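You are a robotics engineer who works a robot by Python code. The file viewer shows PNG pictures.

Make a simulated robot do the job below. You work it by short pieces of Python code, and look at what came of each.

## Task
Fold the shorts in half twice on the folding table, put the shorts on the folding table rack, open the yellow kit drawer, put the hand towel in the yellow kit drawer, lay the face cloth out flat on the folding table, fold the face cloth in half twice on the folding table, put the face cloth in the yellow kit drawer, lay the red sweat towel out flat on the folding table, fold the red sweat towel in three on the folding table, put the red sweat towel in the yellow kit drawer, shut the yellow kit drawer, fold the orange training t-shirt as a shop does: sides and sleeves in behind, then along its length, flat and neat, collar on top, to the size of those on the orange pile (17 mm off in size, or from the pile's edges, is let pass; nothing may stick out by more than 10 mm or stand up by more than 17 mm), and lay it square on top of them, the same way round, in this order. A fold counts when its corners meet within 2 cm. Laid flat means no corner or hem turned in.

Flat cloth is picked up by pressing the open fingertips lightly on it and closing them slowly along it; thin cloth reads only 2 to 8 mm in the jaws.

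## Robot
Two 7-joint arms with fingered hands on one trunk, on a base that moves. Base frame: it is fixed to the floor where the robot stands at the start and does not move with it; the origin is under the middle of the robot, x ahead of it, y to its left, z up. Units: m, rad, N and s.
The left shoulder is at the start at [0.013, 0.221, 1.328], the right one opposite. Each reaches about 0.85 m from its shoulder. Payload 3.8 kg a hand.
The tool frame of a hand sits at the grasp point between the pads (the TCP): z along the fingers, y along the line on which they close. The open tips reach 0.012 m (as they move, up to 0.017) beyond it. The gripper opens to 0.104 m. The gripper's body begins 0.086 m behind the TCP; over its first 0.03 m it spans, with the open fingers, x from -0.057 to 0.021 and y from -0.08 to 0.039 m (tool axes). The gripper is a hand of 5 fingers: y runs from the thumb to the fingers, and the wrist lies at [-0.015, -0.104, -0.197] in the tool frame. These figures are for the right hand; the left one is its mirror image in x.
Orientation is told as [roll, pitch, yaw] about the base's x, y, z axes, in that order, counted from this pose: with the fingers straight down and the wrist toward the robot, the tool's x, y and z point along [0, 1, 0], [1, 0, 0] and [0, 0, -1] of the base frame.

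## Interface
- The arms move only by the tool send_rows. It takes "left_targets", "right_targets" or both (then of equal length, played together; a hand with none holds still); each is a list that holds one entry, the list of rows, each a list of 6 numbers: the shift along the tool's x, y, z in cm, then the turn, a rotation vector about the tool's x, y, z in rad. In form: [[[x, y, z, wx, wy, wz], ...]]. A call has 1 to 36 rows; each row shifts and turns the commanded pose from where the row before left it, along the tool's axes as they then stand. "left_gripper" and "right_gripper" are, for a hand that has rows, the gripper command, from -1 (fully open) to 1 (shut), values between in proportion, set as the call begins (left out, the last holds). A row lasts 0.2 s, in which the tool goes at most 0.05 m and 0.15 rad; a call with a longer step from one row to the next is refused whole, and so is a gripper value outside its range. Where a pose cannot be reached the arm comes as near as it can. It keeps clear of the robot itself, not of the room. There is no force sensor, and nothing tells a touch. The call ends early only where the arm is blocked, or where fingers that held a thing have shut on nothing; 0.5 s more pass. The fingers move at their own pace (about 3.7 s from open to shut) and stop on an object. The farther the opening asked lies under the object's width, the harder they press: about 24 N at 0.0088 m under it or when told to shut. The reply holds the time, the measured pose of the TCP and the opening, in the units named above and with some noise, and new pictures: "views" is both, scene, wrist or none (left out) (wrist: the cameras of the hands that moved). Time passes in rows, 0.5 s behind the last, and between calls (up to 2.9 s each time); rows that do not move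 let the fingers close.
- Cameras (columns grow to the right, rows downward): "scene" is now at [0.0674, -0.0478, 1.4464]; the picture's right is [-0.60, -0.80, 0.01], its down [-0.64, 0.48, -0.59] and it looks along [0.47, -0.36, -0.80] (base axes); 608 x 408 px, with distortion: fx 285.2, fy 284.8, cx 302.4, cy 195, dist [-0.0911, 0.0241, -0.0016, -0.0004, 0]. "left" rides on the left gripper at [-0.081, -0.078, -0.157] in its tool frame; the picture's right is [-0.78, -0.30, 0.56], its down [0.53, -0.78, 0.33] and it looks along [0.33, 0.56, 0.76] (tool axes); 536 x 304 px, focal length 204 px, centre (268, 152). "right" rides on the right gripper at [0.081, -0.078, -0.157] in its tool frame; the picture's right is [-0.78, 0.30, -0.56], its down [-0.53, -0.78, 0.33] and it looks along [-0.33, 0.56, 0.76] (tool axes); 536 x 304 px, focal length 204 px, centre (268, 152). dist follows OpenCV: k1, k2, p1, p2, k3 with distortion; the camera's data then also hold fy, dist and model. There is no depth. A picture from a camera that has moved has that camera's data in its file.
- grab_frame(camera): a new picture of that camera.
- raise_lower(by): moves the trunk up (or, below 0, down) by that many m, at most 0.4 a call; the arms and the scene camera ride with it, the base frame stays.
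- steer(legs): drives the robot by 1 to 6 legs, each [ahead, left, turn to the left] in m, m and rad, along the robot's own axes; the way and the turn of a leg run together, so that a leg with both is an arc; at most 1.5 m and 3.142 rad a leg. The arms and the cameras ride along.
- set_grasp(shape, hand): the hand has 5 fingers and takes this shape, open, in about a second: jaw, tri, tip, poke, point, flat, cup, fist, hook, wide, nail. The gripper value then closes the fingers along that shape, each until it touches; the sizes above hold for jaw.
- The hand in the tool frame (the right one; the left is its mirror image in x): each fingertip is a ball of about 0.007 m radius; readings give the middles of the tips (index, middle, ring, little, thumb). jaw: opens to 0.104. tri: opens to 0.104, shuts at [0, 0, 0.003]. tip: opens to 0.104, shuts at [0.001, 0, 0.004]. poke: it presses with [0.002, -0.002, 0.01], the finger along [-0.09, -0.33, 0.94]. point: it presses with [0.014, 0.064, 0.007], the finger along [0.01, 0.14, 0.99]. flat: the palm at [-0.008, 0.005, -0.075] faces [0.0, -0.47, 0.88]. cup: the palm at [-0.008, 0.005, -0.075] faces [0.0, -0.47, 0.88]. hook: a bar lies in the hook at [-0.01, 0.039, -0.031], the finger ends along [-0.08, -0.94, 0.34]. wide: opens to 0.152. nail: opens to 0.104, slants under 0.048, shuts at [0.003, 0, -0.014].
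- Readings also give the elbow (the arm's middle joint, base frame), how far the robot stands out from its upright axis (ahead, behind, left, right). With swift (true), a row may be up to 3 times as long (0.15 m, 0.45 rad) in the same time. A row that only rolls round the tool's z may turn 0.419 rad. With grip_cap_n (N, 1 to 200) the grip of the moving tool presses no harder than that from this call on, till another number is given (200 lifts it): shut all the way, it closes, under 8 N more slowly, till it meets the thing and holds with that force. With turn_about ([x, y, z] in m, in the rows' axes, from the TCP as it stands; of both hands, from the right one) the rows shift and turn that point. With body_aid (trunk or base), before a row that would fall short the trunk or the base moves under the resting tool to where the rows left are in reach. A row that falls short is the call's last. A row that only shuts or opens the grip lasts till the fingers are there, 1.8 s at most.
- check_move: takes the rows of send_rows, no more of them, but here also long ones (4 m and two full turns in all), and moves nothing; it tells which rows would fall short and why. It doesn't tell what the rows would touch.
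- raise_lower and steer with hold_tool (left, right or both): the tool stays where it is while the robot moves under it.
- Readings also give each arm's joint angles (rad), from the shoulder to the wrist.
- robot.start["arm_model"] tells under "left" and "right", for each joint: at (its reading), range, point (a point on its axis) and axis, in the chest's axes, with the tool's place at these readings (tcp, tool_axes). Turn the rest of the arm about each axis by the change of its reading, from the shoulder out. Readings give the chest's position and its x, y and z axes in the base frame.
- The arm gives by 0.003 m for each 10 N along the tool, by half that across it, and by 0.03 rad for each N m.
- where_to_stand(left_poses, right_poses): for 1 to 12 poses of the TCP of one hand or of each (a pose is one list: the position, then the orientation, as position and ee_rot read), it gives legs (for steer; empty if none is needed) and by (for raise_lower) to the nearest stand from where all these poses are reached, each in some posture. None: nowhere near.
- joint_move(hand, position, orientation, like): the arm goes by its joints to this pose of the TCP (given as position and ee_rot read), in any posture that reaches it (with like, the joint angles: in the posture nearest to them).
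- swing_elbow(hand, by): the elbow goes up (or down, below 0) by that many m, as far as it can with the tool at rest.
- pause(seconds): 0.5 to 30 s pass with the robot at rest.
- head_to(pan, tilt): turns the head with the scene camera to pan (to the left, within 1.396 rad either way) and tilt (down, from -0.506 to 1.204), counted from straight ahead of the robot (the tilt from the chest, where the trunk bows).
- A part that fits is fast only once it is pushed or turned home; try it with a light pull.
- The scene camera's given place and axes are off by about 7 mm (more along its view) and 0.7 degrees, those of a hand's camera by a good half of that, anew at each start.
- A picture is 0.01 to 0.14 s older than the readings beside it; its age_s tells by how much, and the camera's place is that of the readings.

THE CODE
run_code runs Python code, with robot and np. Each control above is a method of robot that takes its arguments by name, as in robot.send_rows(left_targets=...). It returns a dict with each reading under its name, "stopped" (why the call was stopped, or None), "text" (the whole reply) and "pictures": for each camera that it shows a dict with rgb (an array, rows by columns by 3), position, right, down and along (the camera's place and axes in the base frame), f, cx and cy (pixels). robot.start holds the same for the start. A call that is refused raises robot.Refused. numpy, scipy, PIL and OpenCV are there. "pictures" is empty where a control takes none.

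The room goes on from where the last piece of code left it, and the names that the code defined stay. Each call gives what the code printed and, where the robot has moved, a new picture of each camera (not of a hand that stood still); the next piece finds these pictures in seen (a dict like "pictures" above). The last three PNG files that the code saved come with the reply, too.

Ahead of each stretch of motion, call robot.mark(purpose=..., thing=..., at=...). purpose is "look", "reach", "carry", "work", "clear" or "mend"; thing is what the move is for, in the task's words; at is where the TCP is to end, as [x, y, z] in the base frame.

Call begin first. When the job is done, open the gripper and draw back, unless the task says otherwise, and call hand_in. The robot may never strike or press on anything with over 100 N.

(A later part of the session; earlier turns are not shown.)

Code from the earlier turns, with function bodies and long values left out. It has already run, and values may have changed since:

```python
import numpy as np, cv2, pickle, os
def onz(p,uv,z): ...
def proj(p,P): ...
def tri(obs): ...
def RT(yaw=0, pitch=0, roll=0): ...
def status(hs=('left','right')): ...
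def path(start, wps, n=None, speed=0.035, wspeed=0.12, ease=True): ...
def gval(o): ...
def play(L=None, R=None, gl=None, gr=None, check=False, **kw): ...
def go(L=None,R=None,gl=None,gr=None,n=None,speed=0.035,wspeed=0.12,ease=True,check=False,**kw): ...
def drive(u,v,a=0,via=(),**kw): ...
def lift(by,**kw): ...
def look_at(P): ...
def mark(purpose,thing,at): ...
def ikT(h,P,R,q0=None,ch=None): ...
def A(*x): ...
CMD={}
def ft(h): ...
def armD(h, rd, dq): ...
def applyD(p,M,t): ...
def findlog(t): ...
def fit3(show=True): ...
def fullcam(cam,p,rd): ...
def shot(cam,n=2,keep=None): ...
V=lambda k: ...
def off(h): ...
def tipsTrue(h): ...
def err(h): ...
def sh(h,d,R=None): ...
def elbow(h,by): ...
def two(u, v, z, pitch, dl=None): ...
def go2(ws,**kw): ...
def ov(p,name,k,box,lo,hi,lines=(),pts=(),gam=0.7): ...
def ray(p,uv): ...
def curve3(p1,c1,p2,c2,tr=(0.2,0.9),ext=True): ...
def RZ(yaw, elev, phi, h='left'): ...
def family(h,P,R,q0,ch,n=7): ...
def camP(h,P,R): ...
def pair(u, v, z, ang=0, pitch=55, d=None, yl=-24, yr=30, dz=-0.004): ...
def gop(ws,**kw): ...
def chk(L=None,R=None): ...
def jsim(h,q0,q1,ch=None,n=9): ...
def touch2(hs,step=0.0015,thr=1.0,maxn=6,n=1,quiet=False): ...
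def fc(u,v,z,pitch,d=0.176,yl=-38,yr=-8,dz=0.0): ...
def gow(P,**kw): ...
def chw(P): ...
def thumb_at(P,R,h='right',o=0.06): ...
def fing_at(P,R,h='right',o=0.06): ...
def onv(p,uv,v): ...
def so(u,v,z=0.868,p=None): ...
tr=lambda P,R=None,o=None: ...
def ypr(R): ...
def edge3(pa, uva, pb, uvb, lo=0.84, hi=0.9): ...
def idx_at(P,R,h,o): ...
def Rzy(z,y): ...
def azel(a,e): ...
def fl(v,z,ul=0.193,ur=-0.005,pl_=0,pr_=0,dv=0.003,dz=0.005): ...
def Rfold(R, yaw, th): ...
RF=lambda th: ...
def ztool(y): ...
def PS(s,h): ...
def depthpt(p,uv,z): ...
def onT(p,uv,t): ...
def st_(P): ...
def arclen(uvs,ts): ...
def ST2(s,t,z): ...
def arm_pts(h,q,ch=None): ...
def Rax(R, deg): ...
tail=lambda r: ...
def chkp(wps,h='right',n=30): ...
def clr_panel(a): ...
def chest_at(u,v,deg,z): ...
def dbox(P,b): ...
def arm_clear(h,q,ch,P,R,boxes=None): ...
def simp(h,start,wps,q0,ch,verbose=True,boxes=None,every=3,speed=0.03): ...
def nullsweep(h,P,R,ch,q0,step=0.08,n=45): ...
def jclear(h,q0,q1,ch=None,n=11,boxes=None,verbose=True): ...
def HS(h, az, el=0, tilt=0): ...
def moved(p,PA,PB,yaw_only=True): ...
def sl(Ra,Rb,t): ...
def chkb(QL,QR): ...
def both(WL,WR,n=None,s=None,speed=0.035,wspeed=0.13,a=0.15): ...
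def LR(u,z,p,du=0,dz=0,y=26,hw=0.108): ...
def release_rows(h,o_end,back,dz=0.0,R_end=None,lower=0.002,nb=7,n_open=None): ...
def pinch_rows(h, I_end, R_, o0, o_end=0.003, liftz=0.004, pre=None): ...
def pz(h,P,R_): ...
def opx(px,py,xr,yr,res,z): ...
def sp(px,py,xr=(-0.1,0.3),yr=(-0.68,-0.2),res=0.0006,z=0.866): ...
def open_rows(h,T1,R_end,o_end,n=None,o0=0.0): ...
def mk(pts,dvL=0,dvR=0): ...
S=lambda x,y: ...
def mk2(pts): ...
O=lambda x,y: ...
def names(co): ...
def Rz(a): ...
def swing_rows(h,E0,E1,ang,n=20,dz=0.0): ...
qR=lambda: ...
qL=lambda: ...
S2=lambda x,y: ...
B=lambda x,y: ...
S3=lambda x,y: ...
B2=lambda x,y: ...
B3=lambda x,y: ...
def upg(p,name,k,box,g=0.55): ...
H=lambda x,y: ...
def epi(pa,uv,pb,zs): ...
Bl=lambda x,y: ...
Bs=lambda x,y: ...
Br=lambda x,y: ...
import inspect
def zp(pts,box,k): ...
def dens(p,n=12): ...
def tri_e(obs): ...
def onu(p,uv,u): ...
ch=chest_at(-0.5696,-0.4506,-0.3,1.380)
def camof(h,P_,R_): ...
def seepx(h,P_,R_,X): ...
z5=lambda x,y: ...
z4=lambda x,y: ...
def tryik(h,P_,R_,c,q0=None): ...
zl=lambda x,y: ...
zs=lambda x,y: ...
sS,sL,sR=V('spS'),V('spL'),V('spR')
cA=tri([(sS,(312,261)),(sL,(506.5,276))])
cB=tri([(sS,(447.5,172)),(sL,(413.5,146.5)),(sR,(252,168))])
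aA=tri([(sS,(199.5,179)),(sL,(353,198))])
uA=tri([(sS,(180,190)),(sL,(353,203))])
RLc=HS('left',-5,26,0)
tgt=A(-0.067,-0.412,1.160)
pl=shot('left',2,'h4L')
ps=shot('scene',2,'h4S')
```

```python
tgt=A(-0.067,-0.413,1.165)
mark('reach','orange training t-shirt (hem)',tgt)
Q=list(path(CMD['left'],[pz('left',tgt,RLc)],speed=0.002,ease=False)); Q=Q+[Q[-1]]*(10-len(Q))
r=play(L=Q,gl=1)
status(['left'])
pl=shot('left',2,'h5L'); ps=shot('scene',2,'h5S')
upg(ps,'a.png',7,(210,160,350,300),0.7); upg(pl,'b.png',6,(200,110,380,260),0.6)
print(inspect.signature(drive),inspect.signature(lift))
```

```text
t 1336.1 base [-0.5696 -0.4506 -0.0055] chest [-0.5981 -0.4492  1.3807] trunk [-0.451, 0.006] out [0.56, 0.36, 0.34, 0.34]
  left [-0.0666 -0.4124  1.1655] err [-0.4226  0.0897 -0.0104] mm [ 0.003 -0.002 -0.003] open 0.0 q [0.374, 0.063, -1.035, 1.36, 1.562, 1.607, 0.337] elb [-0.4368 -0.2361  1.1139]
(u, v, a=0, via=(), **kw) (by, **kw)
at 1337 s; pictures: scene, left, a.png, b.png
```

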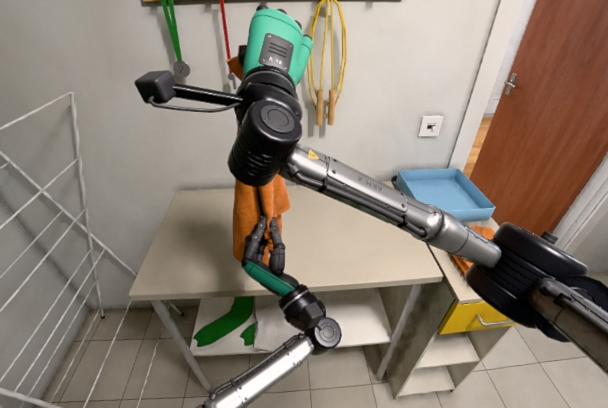

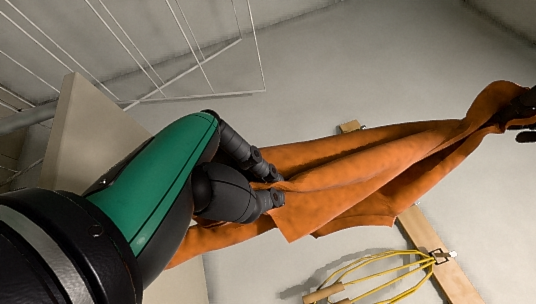

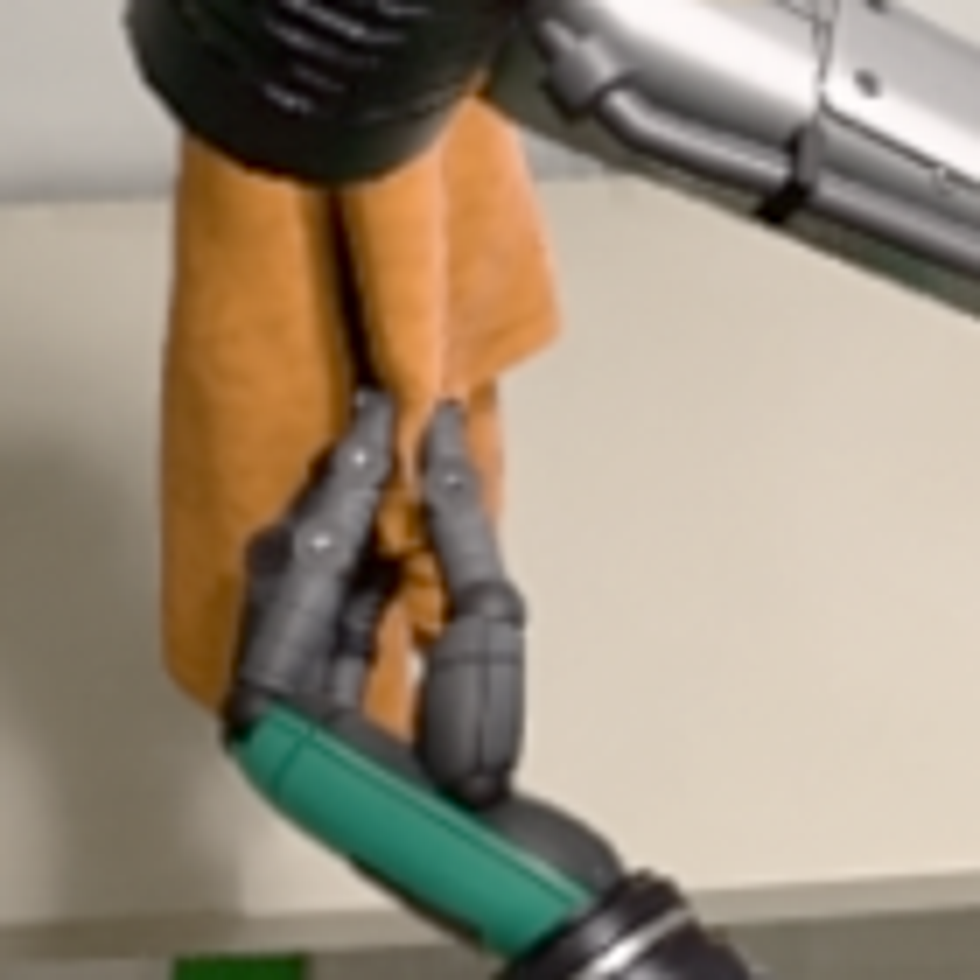

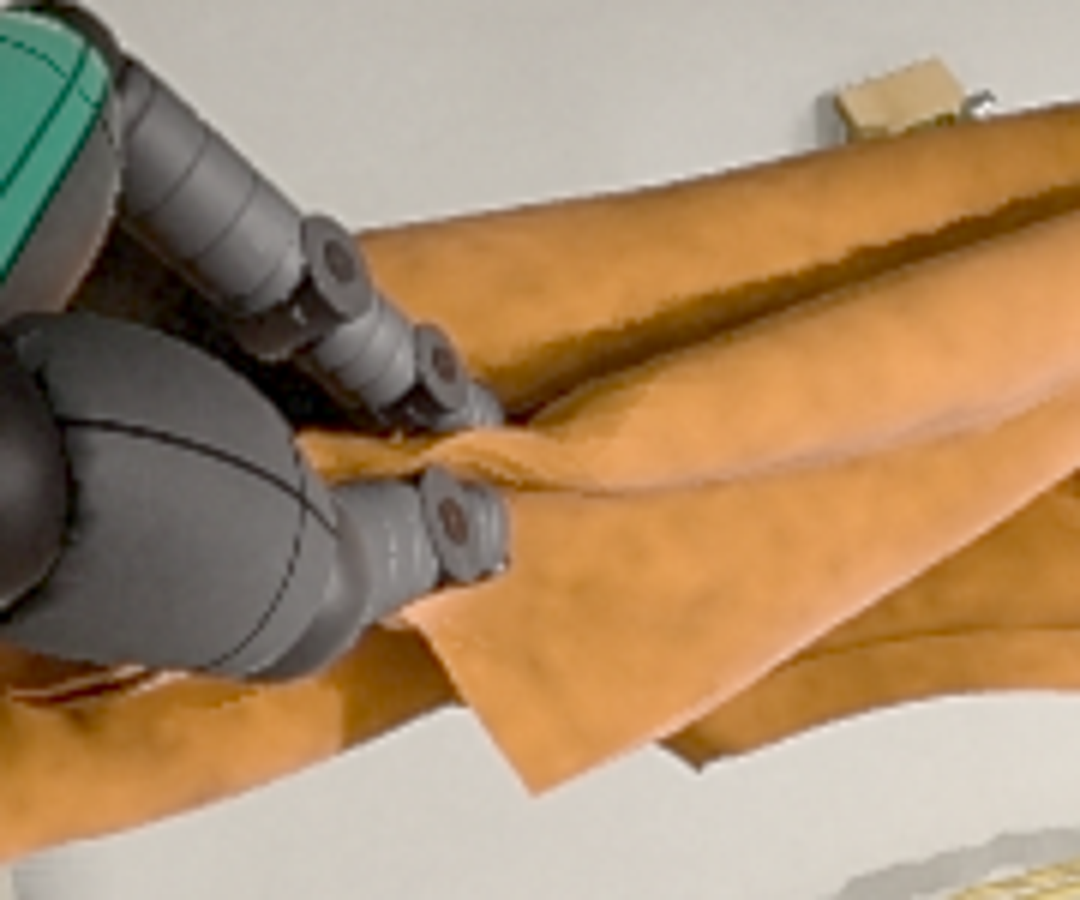

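```python
print(onz(ps,(212,392),0),onz(ps,(378,380),0),[np.round(onz(ps,(260,351),z_),3).tolist() for z_ in (0.2,0.3,0.4,0.5)])
def rel(c,P_): return c[1].T@(np.array(P_)-c[0])
def rep(h,P_,R_,c,q0):
    q=np.array(q0,float)
    for i in range(8): q,e=ikT(h,A(*P_),R_,q,c)
    pts=arm_pts(h,q,c); W=A(*P_)+R_@A(-0.015 if h=='right' else 0.015,-0.104,-0.197)
    return f"{np.round(q,2).tolist()} e{e:.3f} elb{np.round(rel(c,pts[3]),2).tolist()} wr{np.round(rel(c,W),2).tolist()} cl{arm_clear(h,q,c,A(*P_),R_)[0]}"
for dg,ub,zc in [(12,-0.385,1.25)]:
  for vr in (0.0,0.1,0.2,0.3,0.4):
    c=chest_at(ub,-0.6,dg,zc); v_=-0.6+vr; print('vrel',vr)
    print('  Lhi',rep('left',(0.005,v_,1.17),HS('left',-30,-22,20),c,[0.2,0.6,-0.5,2.0,0,-0.5,1.2]))
    print('  Llo',rep('left',(0.005,v_,0.89),HS('left',-25,-30,10),c,[0.0,0.3,-0.4,2.0,-0.3,-0.5,1.2]))
    print('  Rhi',rep('right',(0.255,v_,1.34),RT(45,62),c,[1.0,0.6,-0.9,1.8,0,-0.5,1.2]))
    print('  Rlo',rep('right',(0.26,v_+0.1,0.94),RT(45,50),c,[0.8,0.4,-0.9,1.4,0,-0.2,0.9]))
```

```text
[ 0.0318 -0.049   0.    ] [ 0.0289 -0.8554  0.    ] [[0.129, -0.296, 0.2], [0.083, -0.308, 0.3], [0.038, -0.32, 0.4], [-0.008, -0.332, 0.5]]
vrel 0.0
  Lhi [-0.09, -0.18, -0.98, 2.4, -1.0, -1.1, 1.48] e0.000 elb[0.03, 0.15, -0.28] wr[0.19, -0.02, -0.04] cl0.289
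  Llo [-0.59, -0.37, -0.6, 1.85, -1.71, -0.48, 2.3] e0.000 elb[-0.09, 0.1, -0.23] wr[0.2, -0.05, -0.28] cl0.055
  Rhi [1.54, 1.03, -1.22, 1.78, 0.69, -0.21, 0.87] e0.000 elb[0.21, -0.46, 0.01] wr[0.46, -0.27, 0.11] cl0.331
  Rlo [0.63, 0.43, -0.81, 1.32, -0.14, 0.02, 0.84] e0.000 elb[0.22, -0.32, -0.21] wr[0.51, -0.17, -0.24] cl0.078
vrel 0.1
  Lhi [-0.19, -0.23, -0.68, 2.48, -0.72, -0.92, 1.24] e0.033 elb[0.01, 0.14, -0.28] wr[0.21, 0.08, -0.04] cl0.289
  Llo [-0.64, -0.37, -0.36, 2.04, -1.15, -0.25, 1.79] e0.000 elb[-0.1, 0.11, -0.23] wr[0.22, 0.05, -0.28] cl0.055
  Rhi [1.46, 0.72, -1.1, 1.68, 0.44, -0.39, 0.96] e0.000 elb[0.28, -0.39, -0.01] wr[0.48, -0.17, 0.11] cl0.309
  Rlo [0.7, 0.12, -0.76, 1.08, -0.27, -0.0, 0.79] e0.000 elb[0.24, -0.24, -0.21] wr[0.53, -0.07, -0.24] cl0.078
vrel 0.2
  Lhi [-0.01, 0.13, -0.22, 2.48, -0.09, -0.92, 1.25] e0.059 elb[0.06, 0.25, -0.29] wr[0.23, 0.18, -0.04] cl0.284
  Llo [-0.53, -0.11, -0.18, 2.13, -0.56, -0.33, 1.5] e0.000 elb[-0.08, 0.18, -0.26] wr[0.24, 0.15, -0.28] cl0.055
  Rhi [1.46, 0.41, -1.09, 1.48, 0.27, -0.47, 0.99] e0.000 elb[0.32, -0.31, -0.02] wr[0.5, -0.07, 0.12] cl0.305
  Rlo [0.85, -0.32, -0.4, 0.54, -0.51, 0.16, 0.58] e0.000 elb[0.26, -0.12, -0.16] wr[0.55, 0.03, -0.24] cl0.078
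vrel 0.3
  Lhi [-0.22, 0.83, 0.22, 2.48, 0.33, -0.69, 1.67] e0.033 elb[0.03, 0.44, -0.19] wr[0.25, 0.28, -0.04] cl0.289
  Llo [-0.47, 0.2, -0.02, 2.11, -0.24, -0.36, 1.53] e0.000 elb[-0.06, 0.28, -0.27] wr[0.27, 0.25, -0.28] cl0.055
  Rhi [1.5, 0.07, -1.09, 1.14, 0.13, -0.45, 1.01] e0.000 elb[0.33, -0.22, -0.01] wr[0.52, 0.03, 0.12] cl0.315
  Rlo [1.16, -0.37, -1.57, 0.31, 1.8, 0.32, -0.5] e0.053 elb[0.28, -0.09, -0.1] wr[0.57, 0.13, -0.24] cl0.078
vrel 0.4
  Lhi [-0.58, 0.95, 0.66, 2.4, 0.61, -0.49, 1.61] e0.000 elb[-0.03, 0.47, -0.14] wr[0.27, 0.38, -0.04] cl0.289
  Llo [-0.44, 0.49, 0.11, 1.99, 0.03, -0.28, 1.59] e0.000 elb[-0.04, 0.36, -0.24] wr[0.29, 0.34, -0.28] cl0.055
  Rhi [1.8, -0.37, -1.57, 0.41, -0.03, -0.21, 1.7] e0.002 elb[0.29, -0.09, 0.06] wr[0.54, 0.12, 0.12] cl0.383
  Rlo [1.15, -0.37, -1.5, 0.4, -1.04, -0.32, 2.24] e0.133 elb[0.28, -0.09, -0.11] wr[0.59, 0.22, -0.23] cl0.078
at 1337 s; pictures: none, as the robot has not moved
```

```python
al=8
b0=A(-0.5696,-0.4506,0)
def toNow(Pt_,Rt_,bu,bv,dg,dz):   # pose at the planned stand -> the same arm pose at the present stand
    M=Rz(np.radians(-0.3-dg)); P_=M@(A(*Pt_)-A(bu,bv,0))+b0+A(0,0,dz); return P_,M@Rt_
RL1=HS('left',-25,-25,10); RR1=RT(48,62)
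PLn,RLn=toNow((0.005,-0.66,1.19),RL1,-0.44,-0.66,al,0.10); PRn,RRn=toNow((0.253,-0.66,1.358),RR1,-0.44,-0.66,al,0.10)
print(PLn,PRn)
WL=[pz('left',A(-0.11,-0.45,1.22),sl(CMD['left'][1],RLn,0.5)),pz('left',PLn,RLn)]
WR=[pz('right',A(0.05,-0.475,1.47),sl(CMD['right'][1],RRn,0.5)),pz('right',PRn,RRn)]
ql1,w,e=simp('left',CMD['left'],WL,qL(),ch,every=3); print(w,e)
qr1,w,e=simp('right',CMD['right'],WR,qR(),ch,every=3); print(w,e)
QL,QR=both(WL,WR,n=16)
print(np.round([np.linalg.norm(a[0]+off('left')-b[0]-off('right')) for a,b in zip(QL,QR)],3)); chkb(QL,QR)
c1=chest_at(-0.44,-0.66,al,1.28)
print(simp('left',pz('left',A(0.005,-0.66,1.19),RL1),[pz('left',A(0.005,-0.48,1.03),HS('left',-20,-25,0))],ql1,c1,every=4))
print(simp('right',pz('right',A(0.253,-0.66,1.358),RR1),[pz('right',A(0.253,-0.47,1.195),RR1)],qr1,c1,every=4))
```

```text
[-0.1293 -0.5148  1.29  ] [ 0.1161 -0.5506  1.458 ]
2 [-0.098 -0.435  1.201] [ 0.27  0.21 -1.04  1.82  1.73  1.44 -0.17] elb [-0.47 -0.19  1.1 ] (0.315, (4, 'table')) 0.0
5 [-0.118 -0.467  1.242] [ 0.27  0.18 -1.01  2.11  2.03  1.41 -0.72] elb [-0.47 -0.2   1.1 ] (0.385, (4, 'table')) 0.0
8 [-0.128 -0.514  1.291] [ 0.4  -0.05 -0.95  2.18  2.35  1.6  -1.26] elb [-0.43 -0.27  1.12] (0.448, (0, 'table')) 0.0
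(0.268, (4, 'table'), 0) 0.0
2 [ 0.042 -0.467  1.467] [ 1.18  0.57 -0.97  1.86 -0.22 -0.81  1.46] elb [-0.31 -0.81  1.3 ] (0.43, (0, 'panel')) 0.0
5 [ 0.099 -0.528  1.461] [ 1.5   0.78 -1.26  1.53  0.28 -0.14  1.24] elb [-0.33 -0.86  1.37] (0.49, (0, 'panel')) 0.0
6 [ 0.117 -0.551  1.455] [ 1.73  0.78 -1.59  1.35  0.43  0.13  1.24] elb [-0.34 -0.86  1.42] (0.523, (0, 'panel')) 0.0
(0.424, (0, 'panel'), 0) 0.0001
[0.299 0.298 0.298 0.298 0.298 0.298 0.298 0.298 0.298 0.298 0.298 0.298 0.299 0.299 0.299 0.3  ]
left max step 1.51 0.075
right max step 1.53 0.058
['every row is in reach']
3 [ 0.006 -0.58   1.119] [ 0.22  0.2  -0.84  2.3   2.39  1.46 -1.1 ] elb [-0.39 -0.39  1.  ] (0.249, (4, 'table')) 0.0
7 [ 0.006 -0.5    1.048] [ 0.03  0.42 -0.66  2.29  2.47  1.28 -0.89] elb [-0.44 -0.33  1.  ] (0.183, (4, 'table')) 0.0
8 [ 0.006 -0.48   1.031] [-0.01  0.46 -0.62  2.28  2.49  1.23 -0.83] elb [-0.46 -0.32  1.01] (0.167, (4, 'table')) 0.0
(array([-0.0099,  0.4611, -0.62  ,  2.2751,  2.486 ,  1.2301, -0.8315]), (0.167, (4, 'table'), 8), np.float64(0.0))
3 [ 0.254 -0.576  1.283] [ 1.39  0.59 -1.24  1.35  0.32 -0.02  1.03] elb [-0.12 -0.98  1.23] (0.322, (0, 'cabtop')) 0.0
7 [ 0.254 -0.492  1.21 ] [ 1.17  0.28 -1.04  1.16  0.14 -0.02  0.88] elb [-0.12 -0.9   1.17] (0.259, (0, 'cabtop')) 0.0
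8 [ 0.254 -0.471  1.192] [ 1.13  0.2  -0.99  1.08  0.09  0.01  0.84] elb [-0.12 -0.87  1.16] (0.25, (0, 'cabtop')) 0.0
(array([ 1.1292,  0.1976, -0.993 ,  1.077 ,  0.0935,  0.0092,  0.841 ]), (0.25, (0, 'cabtop'), 8), np.float64(0.0))
at 1337 s; pictures: scene
```

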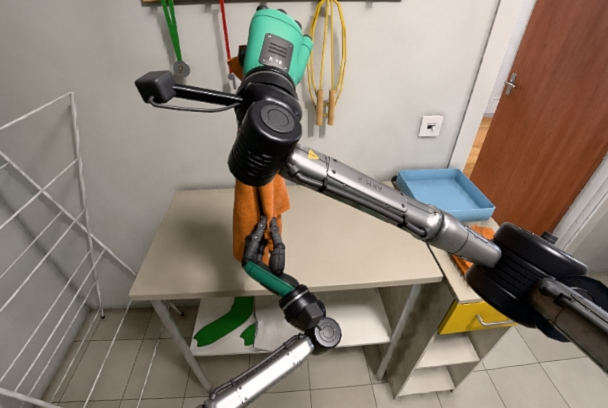

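```python
mark('carry','orange training t-shirt',PRn)
r=play(L=QL,R=QR)
robot.pause(seconds=0.7)
status()
pl=shot('left',2,'cuL'); pr=shot('right',2,'cuR'); ps=shot('scene',2,'cuS')
upg(ps,'a.png',3,(200,0,500,320),0.8)
```

```text
t 1340.5 base [-0.5696 -0.4506 -0.0055] chest [-0.5981 -0.4491  1.3802] trunk [-0.451, 0.006] out [0.71, 0.36, 0.34, 0.47]
  left [-0.1296 -0.5142  1.2899] err [-1.143   0.1386 -0.6137] mm [ 0.004 -0.001  0.001] open 0.0 q [0.41, -0.037, -0.962, 2.182, 2.354, 1.614, -1.25] elb [-0.426  -0.2642  1.1199]
  right [ 0.1157 -0.551   1.4564] err [-1.0193  0.2196  1.2602] mm [ 0.001 -0.001  0.004] open 0.0 q [1.724, 0.787, -1.578, 1.36, 0.393, 0.127, 1.279] elb [-0.3357 -0.8573  1.415 ]
at 1343 s; pictures: scene, right, left, a.png
```

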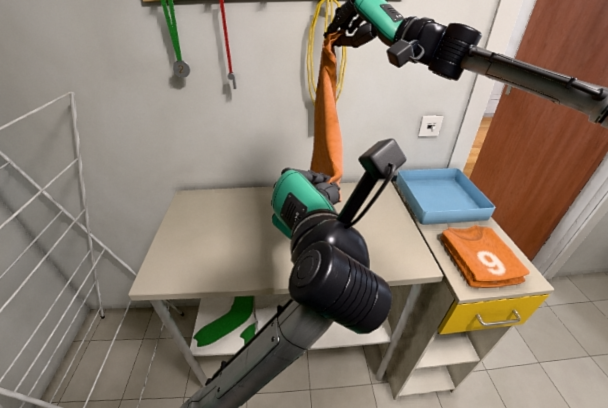

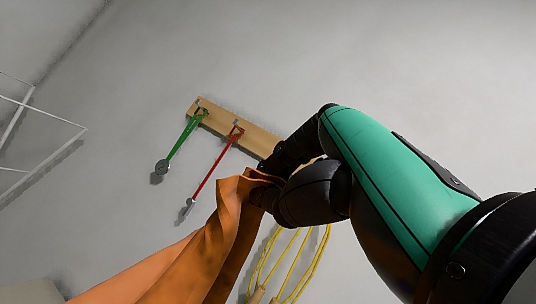

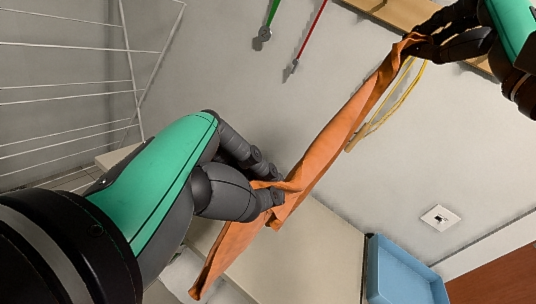

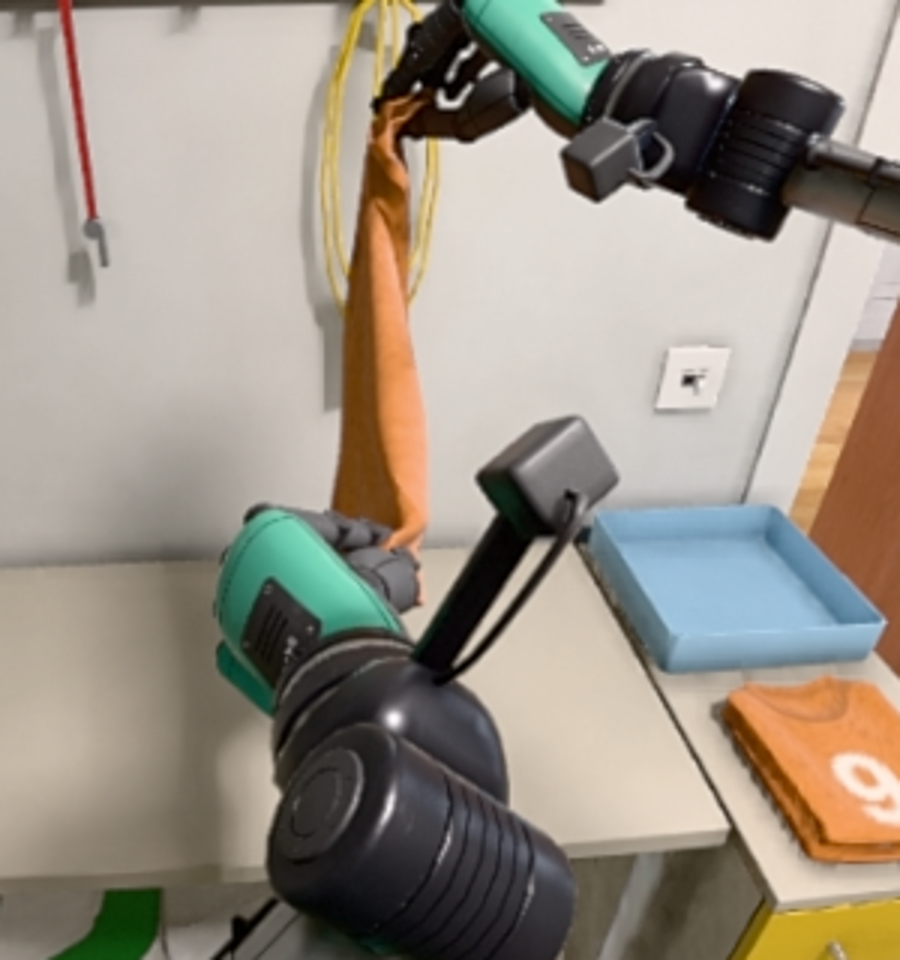

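```python
print([np.round(onv(pl,(195,299),v_),3).tolist() for v_ in (-0.50,-0.52,-0.54)])
mark('carry','orange training t-shirt',A(0.253,-0.66,1.358))
drive(-0.44,-0.66,al)
lift(-0.10)
look_at(A(0.15,-0.58,1.02))
status()
pl=shot('left',2,'cuL2'); ps=shot('scene',2,'cuS2')
upg(ps,'a.png',2,(0,0,608,408),0.8); upg(pl,'b.png',4,(130,20,450,304),0.7)
```

```text
[[-0.068, -0.5, 0.805], [-0.205, -0.52, 1.205], [-0.343, -0.54, 1.605]]
t 1348.7 base [-0.4395 -0.6583  0.1425] chest [-0.4591 -0.6598  1.2798] trunk [-0.35, 0.106] out [0.71, 0.38, 0.34, 0.48]
  left [ 0.0052 -0.656   1.1903] err [-0.017  -0.0986 -1.    ] mm [-0.001  0.002  0.   ] open 0.0 q [0.202, -0.206, -0.895, 2.204, 2.18, 1.435, -1.421] elb [-0.3739 -0.508   1.005 ]
  right [ 0.2529 -0.6574  1.356 ] err [ 0.2957 -0.0509 -1.5   ] mm [-0.    -0.    -0.002] open 0.0 q [1.759, 0.815, -1.576, 1.408, 0.424, 0.106, 1.25] elb [-0.1433 -1.0324  1.3131]
at 1350 s; pictures: scene, right, left, a.png, b.png
```

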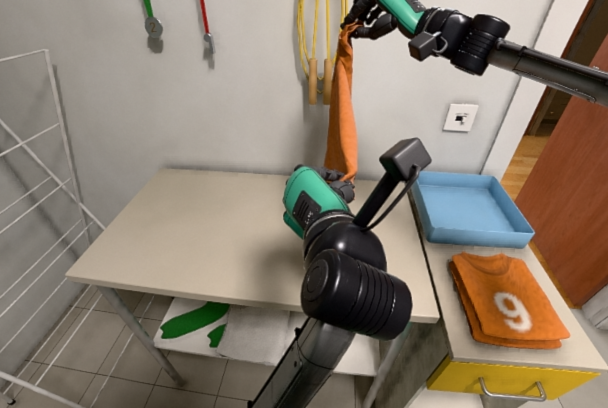

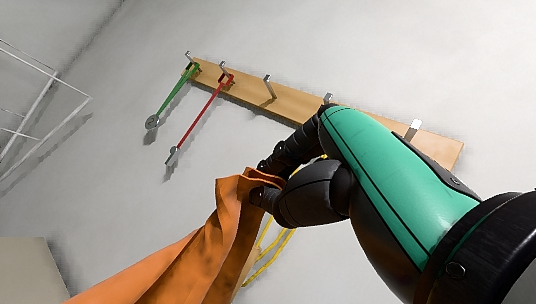

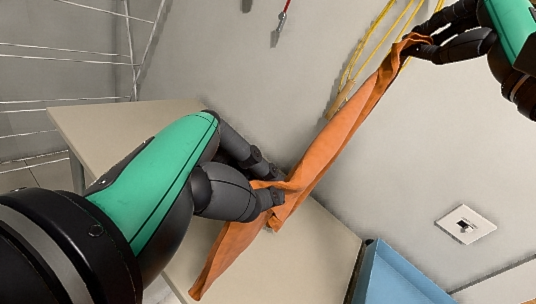

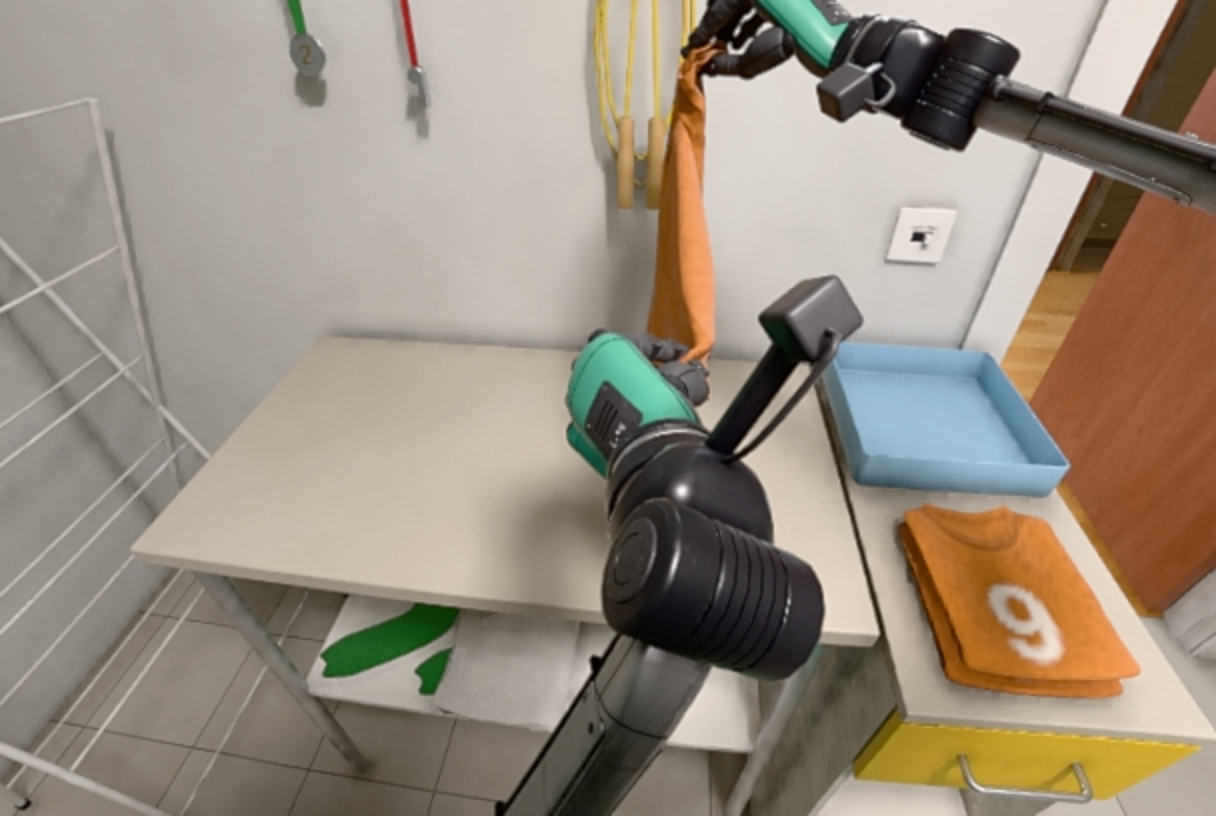

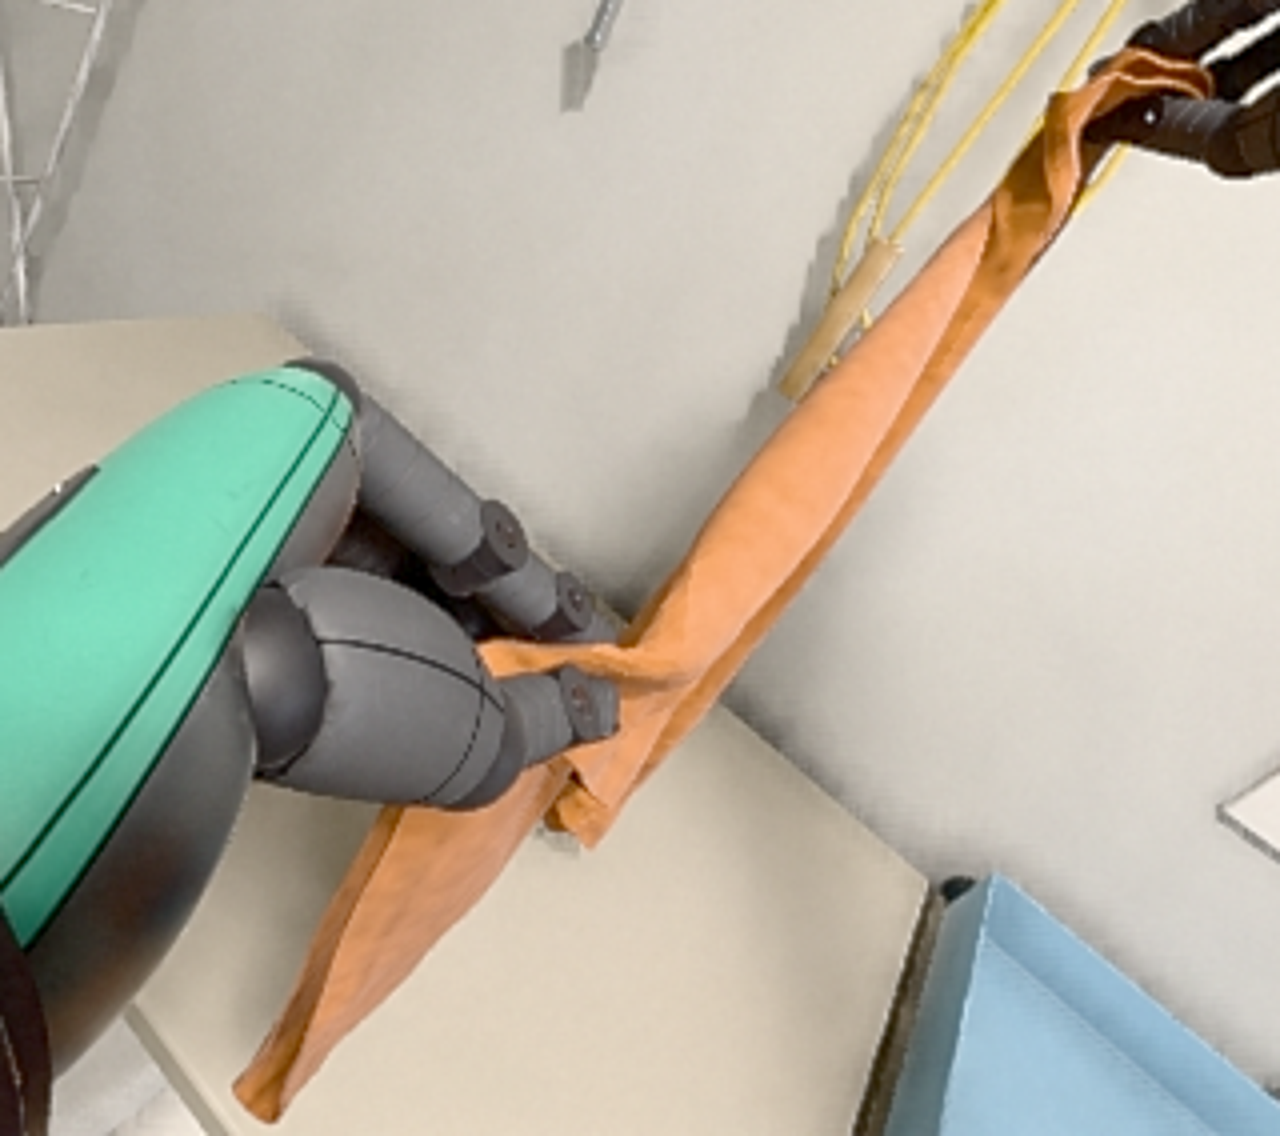

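```python
print([np.round(onz(pl,(277,231),z_),3).tolist() for z_ in (0.87,0.88,0.9)],np.round(onz(pl,(269,230),0.86),3),[np.round(onz(pl,(195,298),z_),3).tolist() for z_ in (0.94,0.96)])
WL=[pz('left',A(0.005,-0.59,1.15),HS('left',-23,-25,6)),pz('left',A(0.005,-0.47,1.04),HS('left',-20,-25,0))]
WR=[pz('right',A(0.253,-0.58,1.317),RR1),pz('right',A(0.253,-0.43,1.202),RT(48,60))]
QL,QR=both(WL,WR,n=16); 
print(np.round([np.linalg.norm(a[0]+off('left')-b[0]-off('right')) for a,b in zip(QL,QR)],3)); ok=chkb(QL,QR); print(ok)
```

```text
[[0.256, -0.674, 0.87], [0.247, -0.674, 0.88], [0.229, -0.675, 0.9]] [ 0.247 -0.656  0.86 ] [[-0.014, -0.655, 0.94], [-0.02, -0.657, 0.96]]
[0.3   0.3   0.3   0.3   0.299 0.299 0.299 0.299 0.299 0.298 0.298 0.299 0.299 0.299 0.299 0.299]
left max step 1.78 0.021
right max step 2.06 0.004
['every row is in reach']
True
at 1350 s; pictures: scene
```

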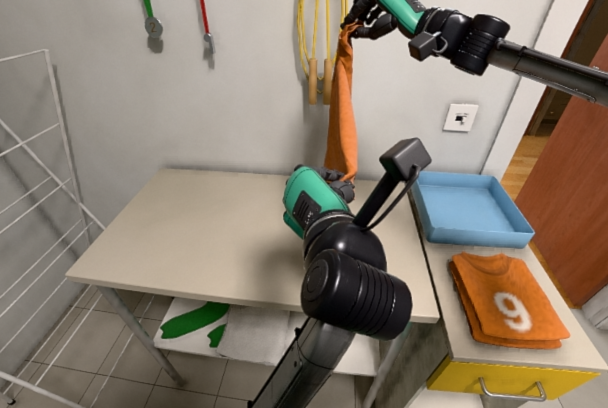

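```python
WL=[pz('left',A(0.014,-0.59,1.15),HS('left',-23,-25,6)),pz('left',A(0.014,-0.475,1.04),HS('left',-20,-25,0))]
WR=[pz('right',A(0.262,-0.58,1.317),RR1),pz('right',A(0.262,-0.44,1.202),RT(46,60))]
QL,QR=both(WL,WR,n=16)
if chkb(QL,QR):
    mark('work','orange training t-shirt (lay it face down)',A(0.262,-0.44,1.202))
    r=play(L=QL,R=QR)
status()
pl=shot('left',2,'lyL1'); ps=shot('scene',2,'lyS1')
upg(ps,'a.png',4,(160,60,440,340),0.8); upg(pl,'b.png',4,(130,20,450,304),0.7)
```

```text
left max step 1.79 0.02
right max step 2.02 0.005
['every row is in reach']
t 1353.5 base [-0.4395 -0.6583  0.1425] chest [-0.4589 -0.66    1.2803] trunk [-0.35, 0.106] out [0.75, 0.38, 0.37, 0.36]
  left [ 0.0137 -0.4745  1.0393] err [-0.5623  0.4089 -1.4614] mm [ 0.005 -0.    -0.001] open 0.0 q [-0.059, 0.342, -0.538, 2.276, 2.478, 1.171, -0.965] elb [-0.4637 -0.3522  0.9982]
  right [ 0.2625 -0.4388  1.1973] err [ 0.4562 -0.1365 -1.7451] mm [ 0.001  0.004 -0.004] open 0.0 q [1.173, 0.096, -0.988, 0.981, 0.037, -0.061, 0.873] elb [-0.1171 -0.838   1.1721]
at 1354 s; pictures: scene, right, left, a.png, b.png
```

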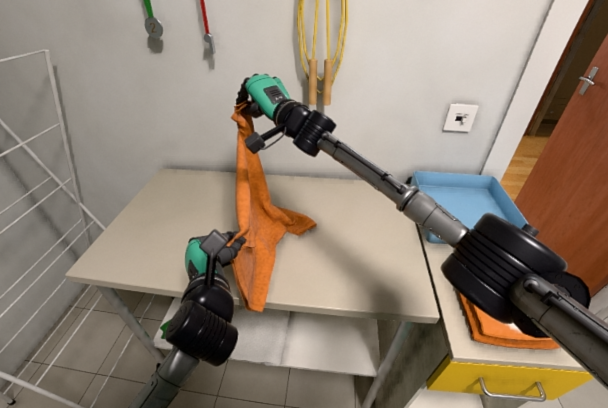

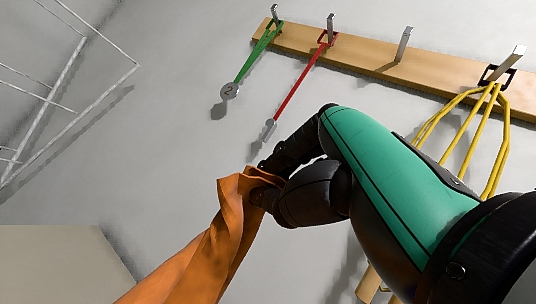

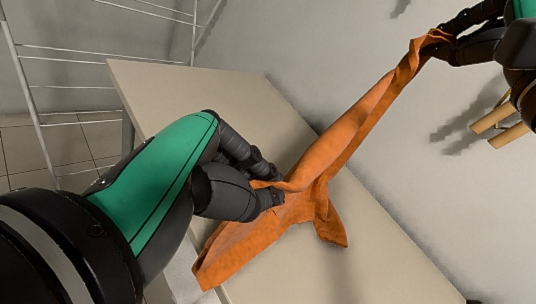

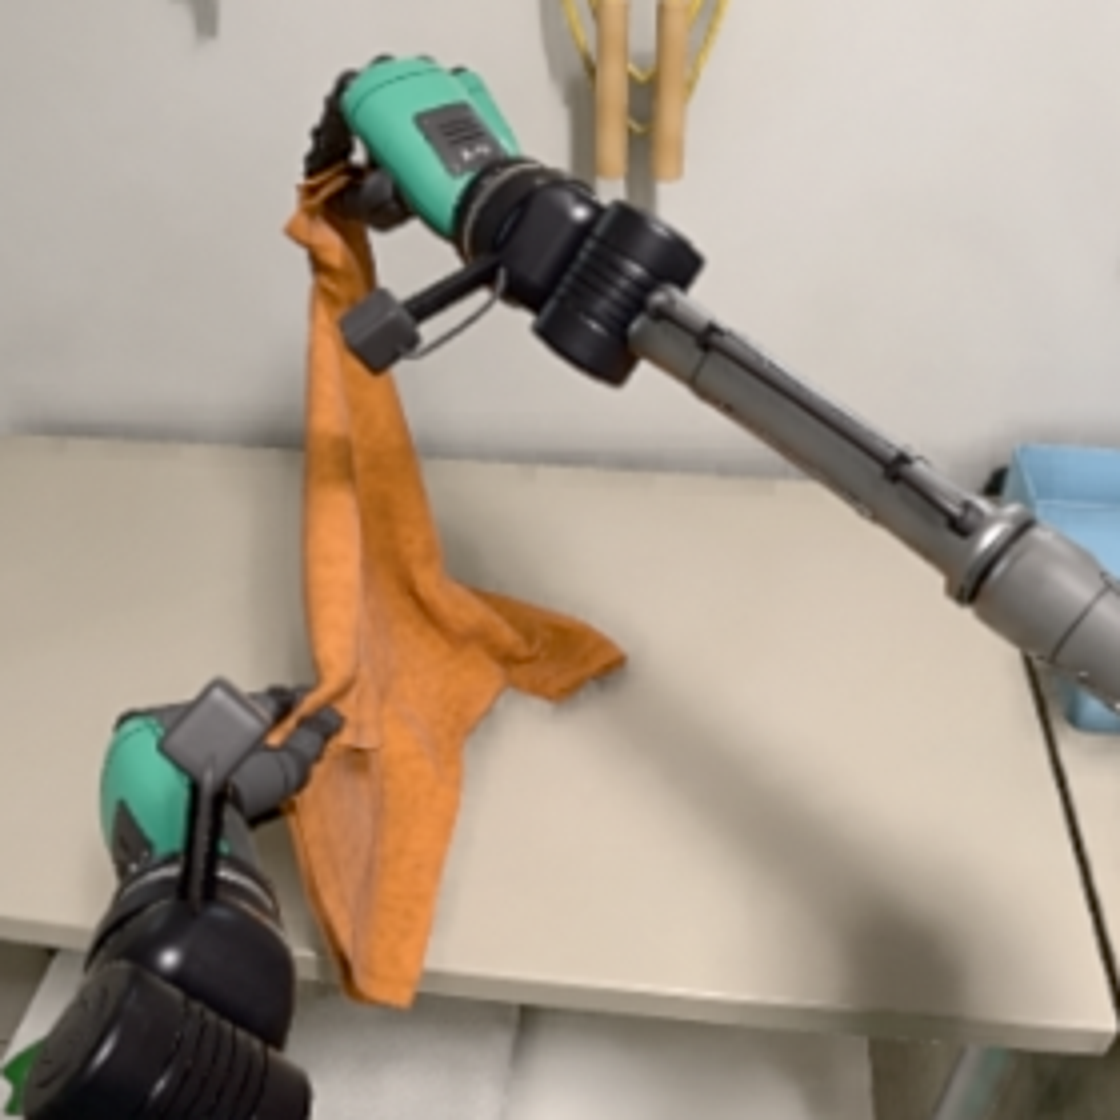

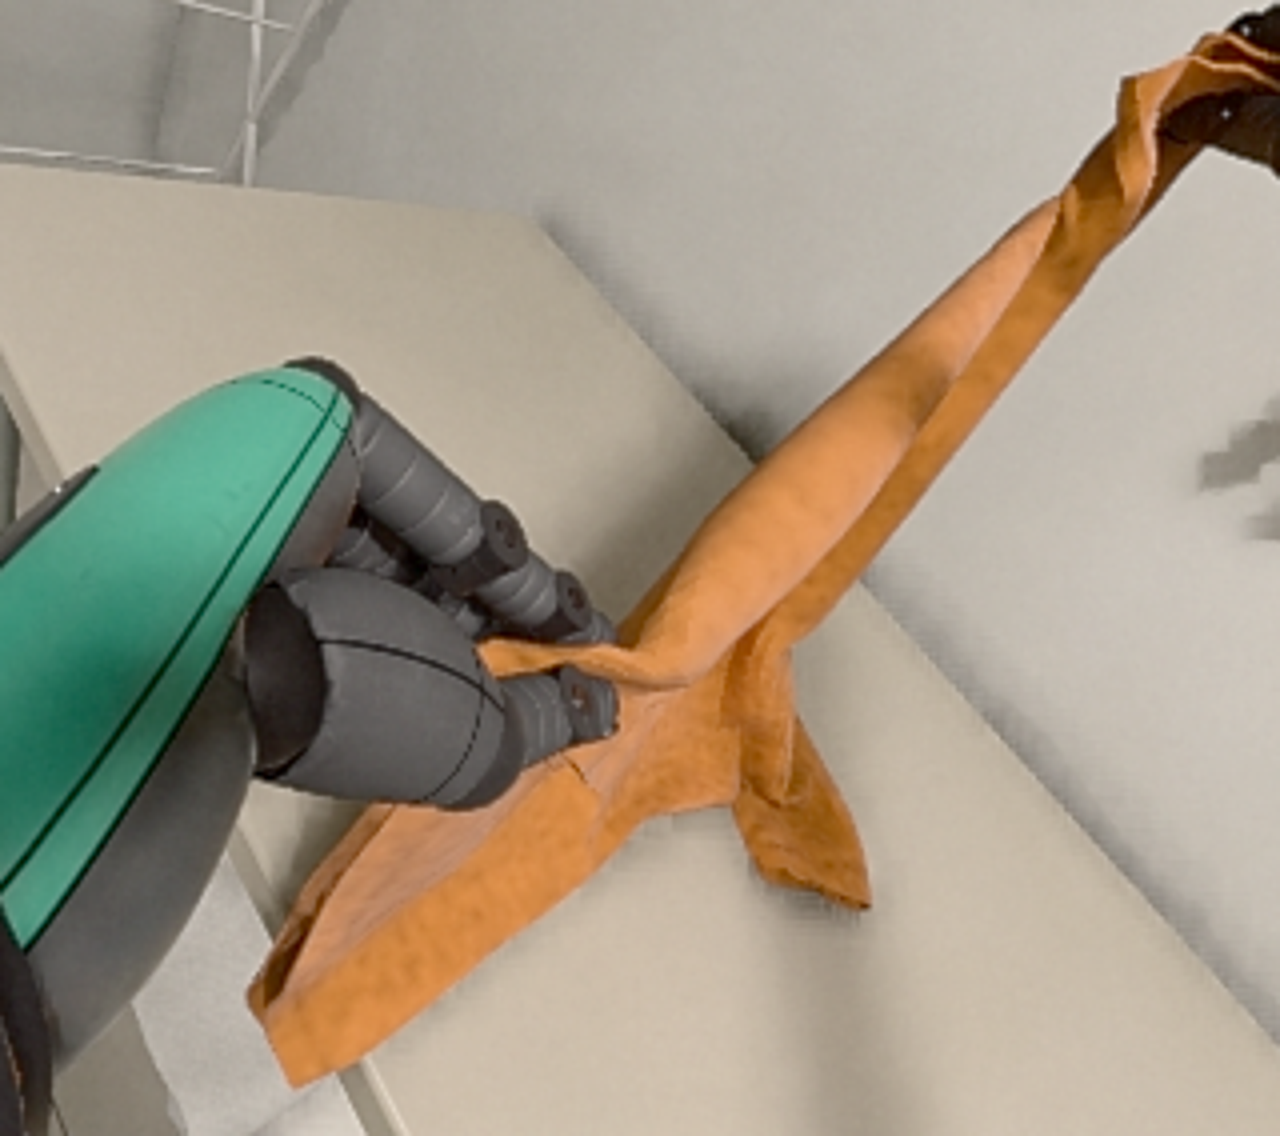

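```python
zs=lambda x,y: zp([(x,y)],(160,60),4)[0]; zl=lambda x,y: zp([(x,y)],(130,20),4)[0]
print('tip',tri([(ps,zs(625,660)),(pl,zl(868,905))])); print('ucorner',tri([(ps,zs(555,700)),(pl,zl(765,880))]))
print('armpit',tri([(ps,zs(507,685)),(pl,zl(738,800))])); print('hemA',tri([(ps,zs(408,1005)),(pl,zl(295,1085))]))
print('knee',tri([(ps,zs(445,575)),(pl,zl(795,645))])); print('sh',tri([(ps,zs(475,592)),(pl,zl(795,715))]))
eS=dens(np.array([zs(*q_) for q_ in [(372,250),(392,375),(412,440),(428,520),(445,575)]]))
for a in [(1100,265),(1000,385),(900,520),(830,610)]:
    res=[tri_e([(pl,zl(*a)),(ps,b)]) for b in eS]; e=np.array([r_[1] for r_ in res]); j=e.argmin(); print(a,np.round(res[j][0],3),round(e[j],1))
for X in [(0.385,-0.45,1.03),(0.385,-0.46,0.93),(0.35,-0.44,1.12),(0.26,-0.45,1.0)]:
    print(X,np.round((proj(ps,A(*X))-[160,60])*4),np.round((proj(pl,A(*X))-[130,20])*4))
upg(ps,'a.png',10,(225,160,325,260),0.6); upg(pl,'b.png',10,(275,150,375,255),0.6)
```

```text
tip (array([ 0.2559, -0.61  ,  0.8638]), [array([-0. , -0.2]), array([-0.1,  0.2])])
ucorner (array([ 0.2054, -0.5666,  0.8664]), [array([0. , 0.6]), array([ 0.6, -0.6])])
armpit (array([ 0.2197, -0.5309,  0.8666]), [array([-0.1, -0.5]), array([-0.3,  0.5])])
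hemA (array([-0.0197, -0.5138,  0.8533]), [array([-0.4,  0.3]), array([0.8, 0.2])])
knee (array([ 0.2451, -0.4876,  0.9393]), [array([-0., -0.]), array([0. , 0.1])])
sh (array([ 0.2365, -0.5113,  0.9257]), [array([0.8, 2.2]), array([ 1.5, -2.9])])
(1100, 265) [ 0.303 -0.445  1.138] 0.4
(1000, 385) [ 0.284 -0.455  1.083] 0.5
(900, 520) [ 0.253 -0.474  1.021] 0.1
(830, 610) [ 0.235 -0.486  0.974] 0.2
(0.385, -0.45, 1.03) [423. 351.] [969. 432.]
(0.385, -0.46, 0.93) [446. 466.] [859. 552.]
(0.35, -0.44, 1.12) [385. 254.] [1078.  292.]
(0.26, -0.45, 1.0) [384. 483.] [837. 505.]
at 1354 s; pictures: a.png, b.png
```

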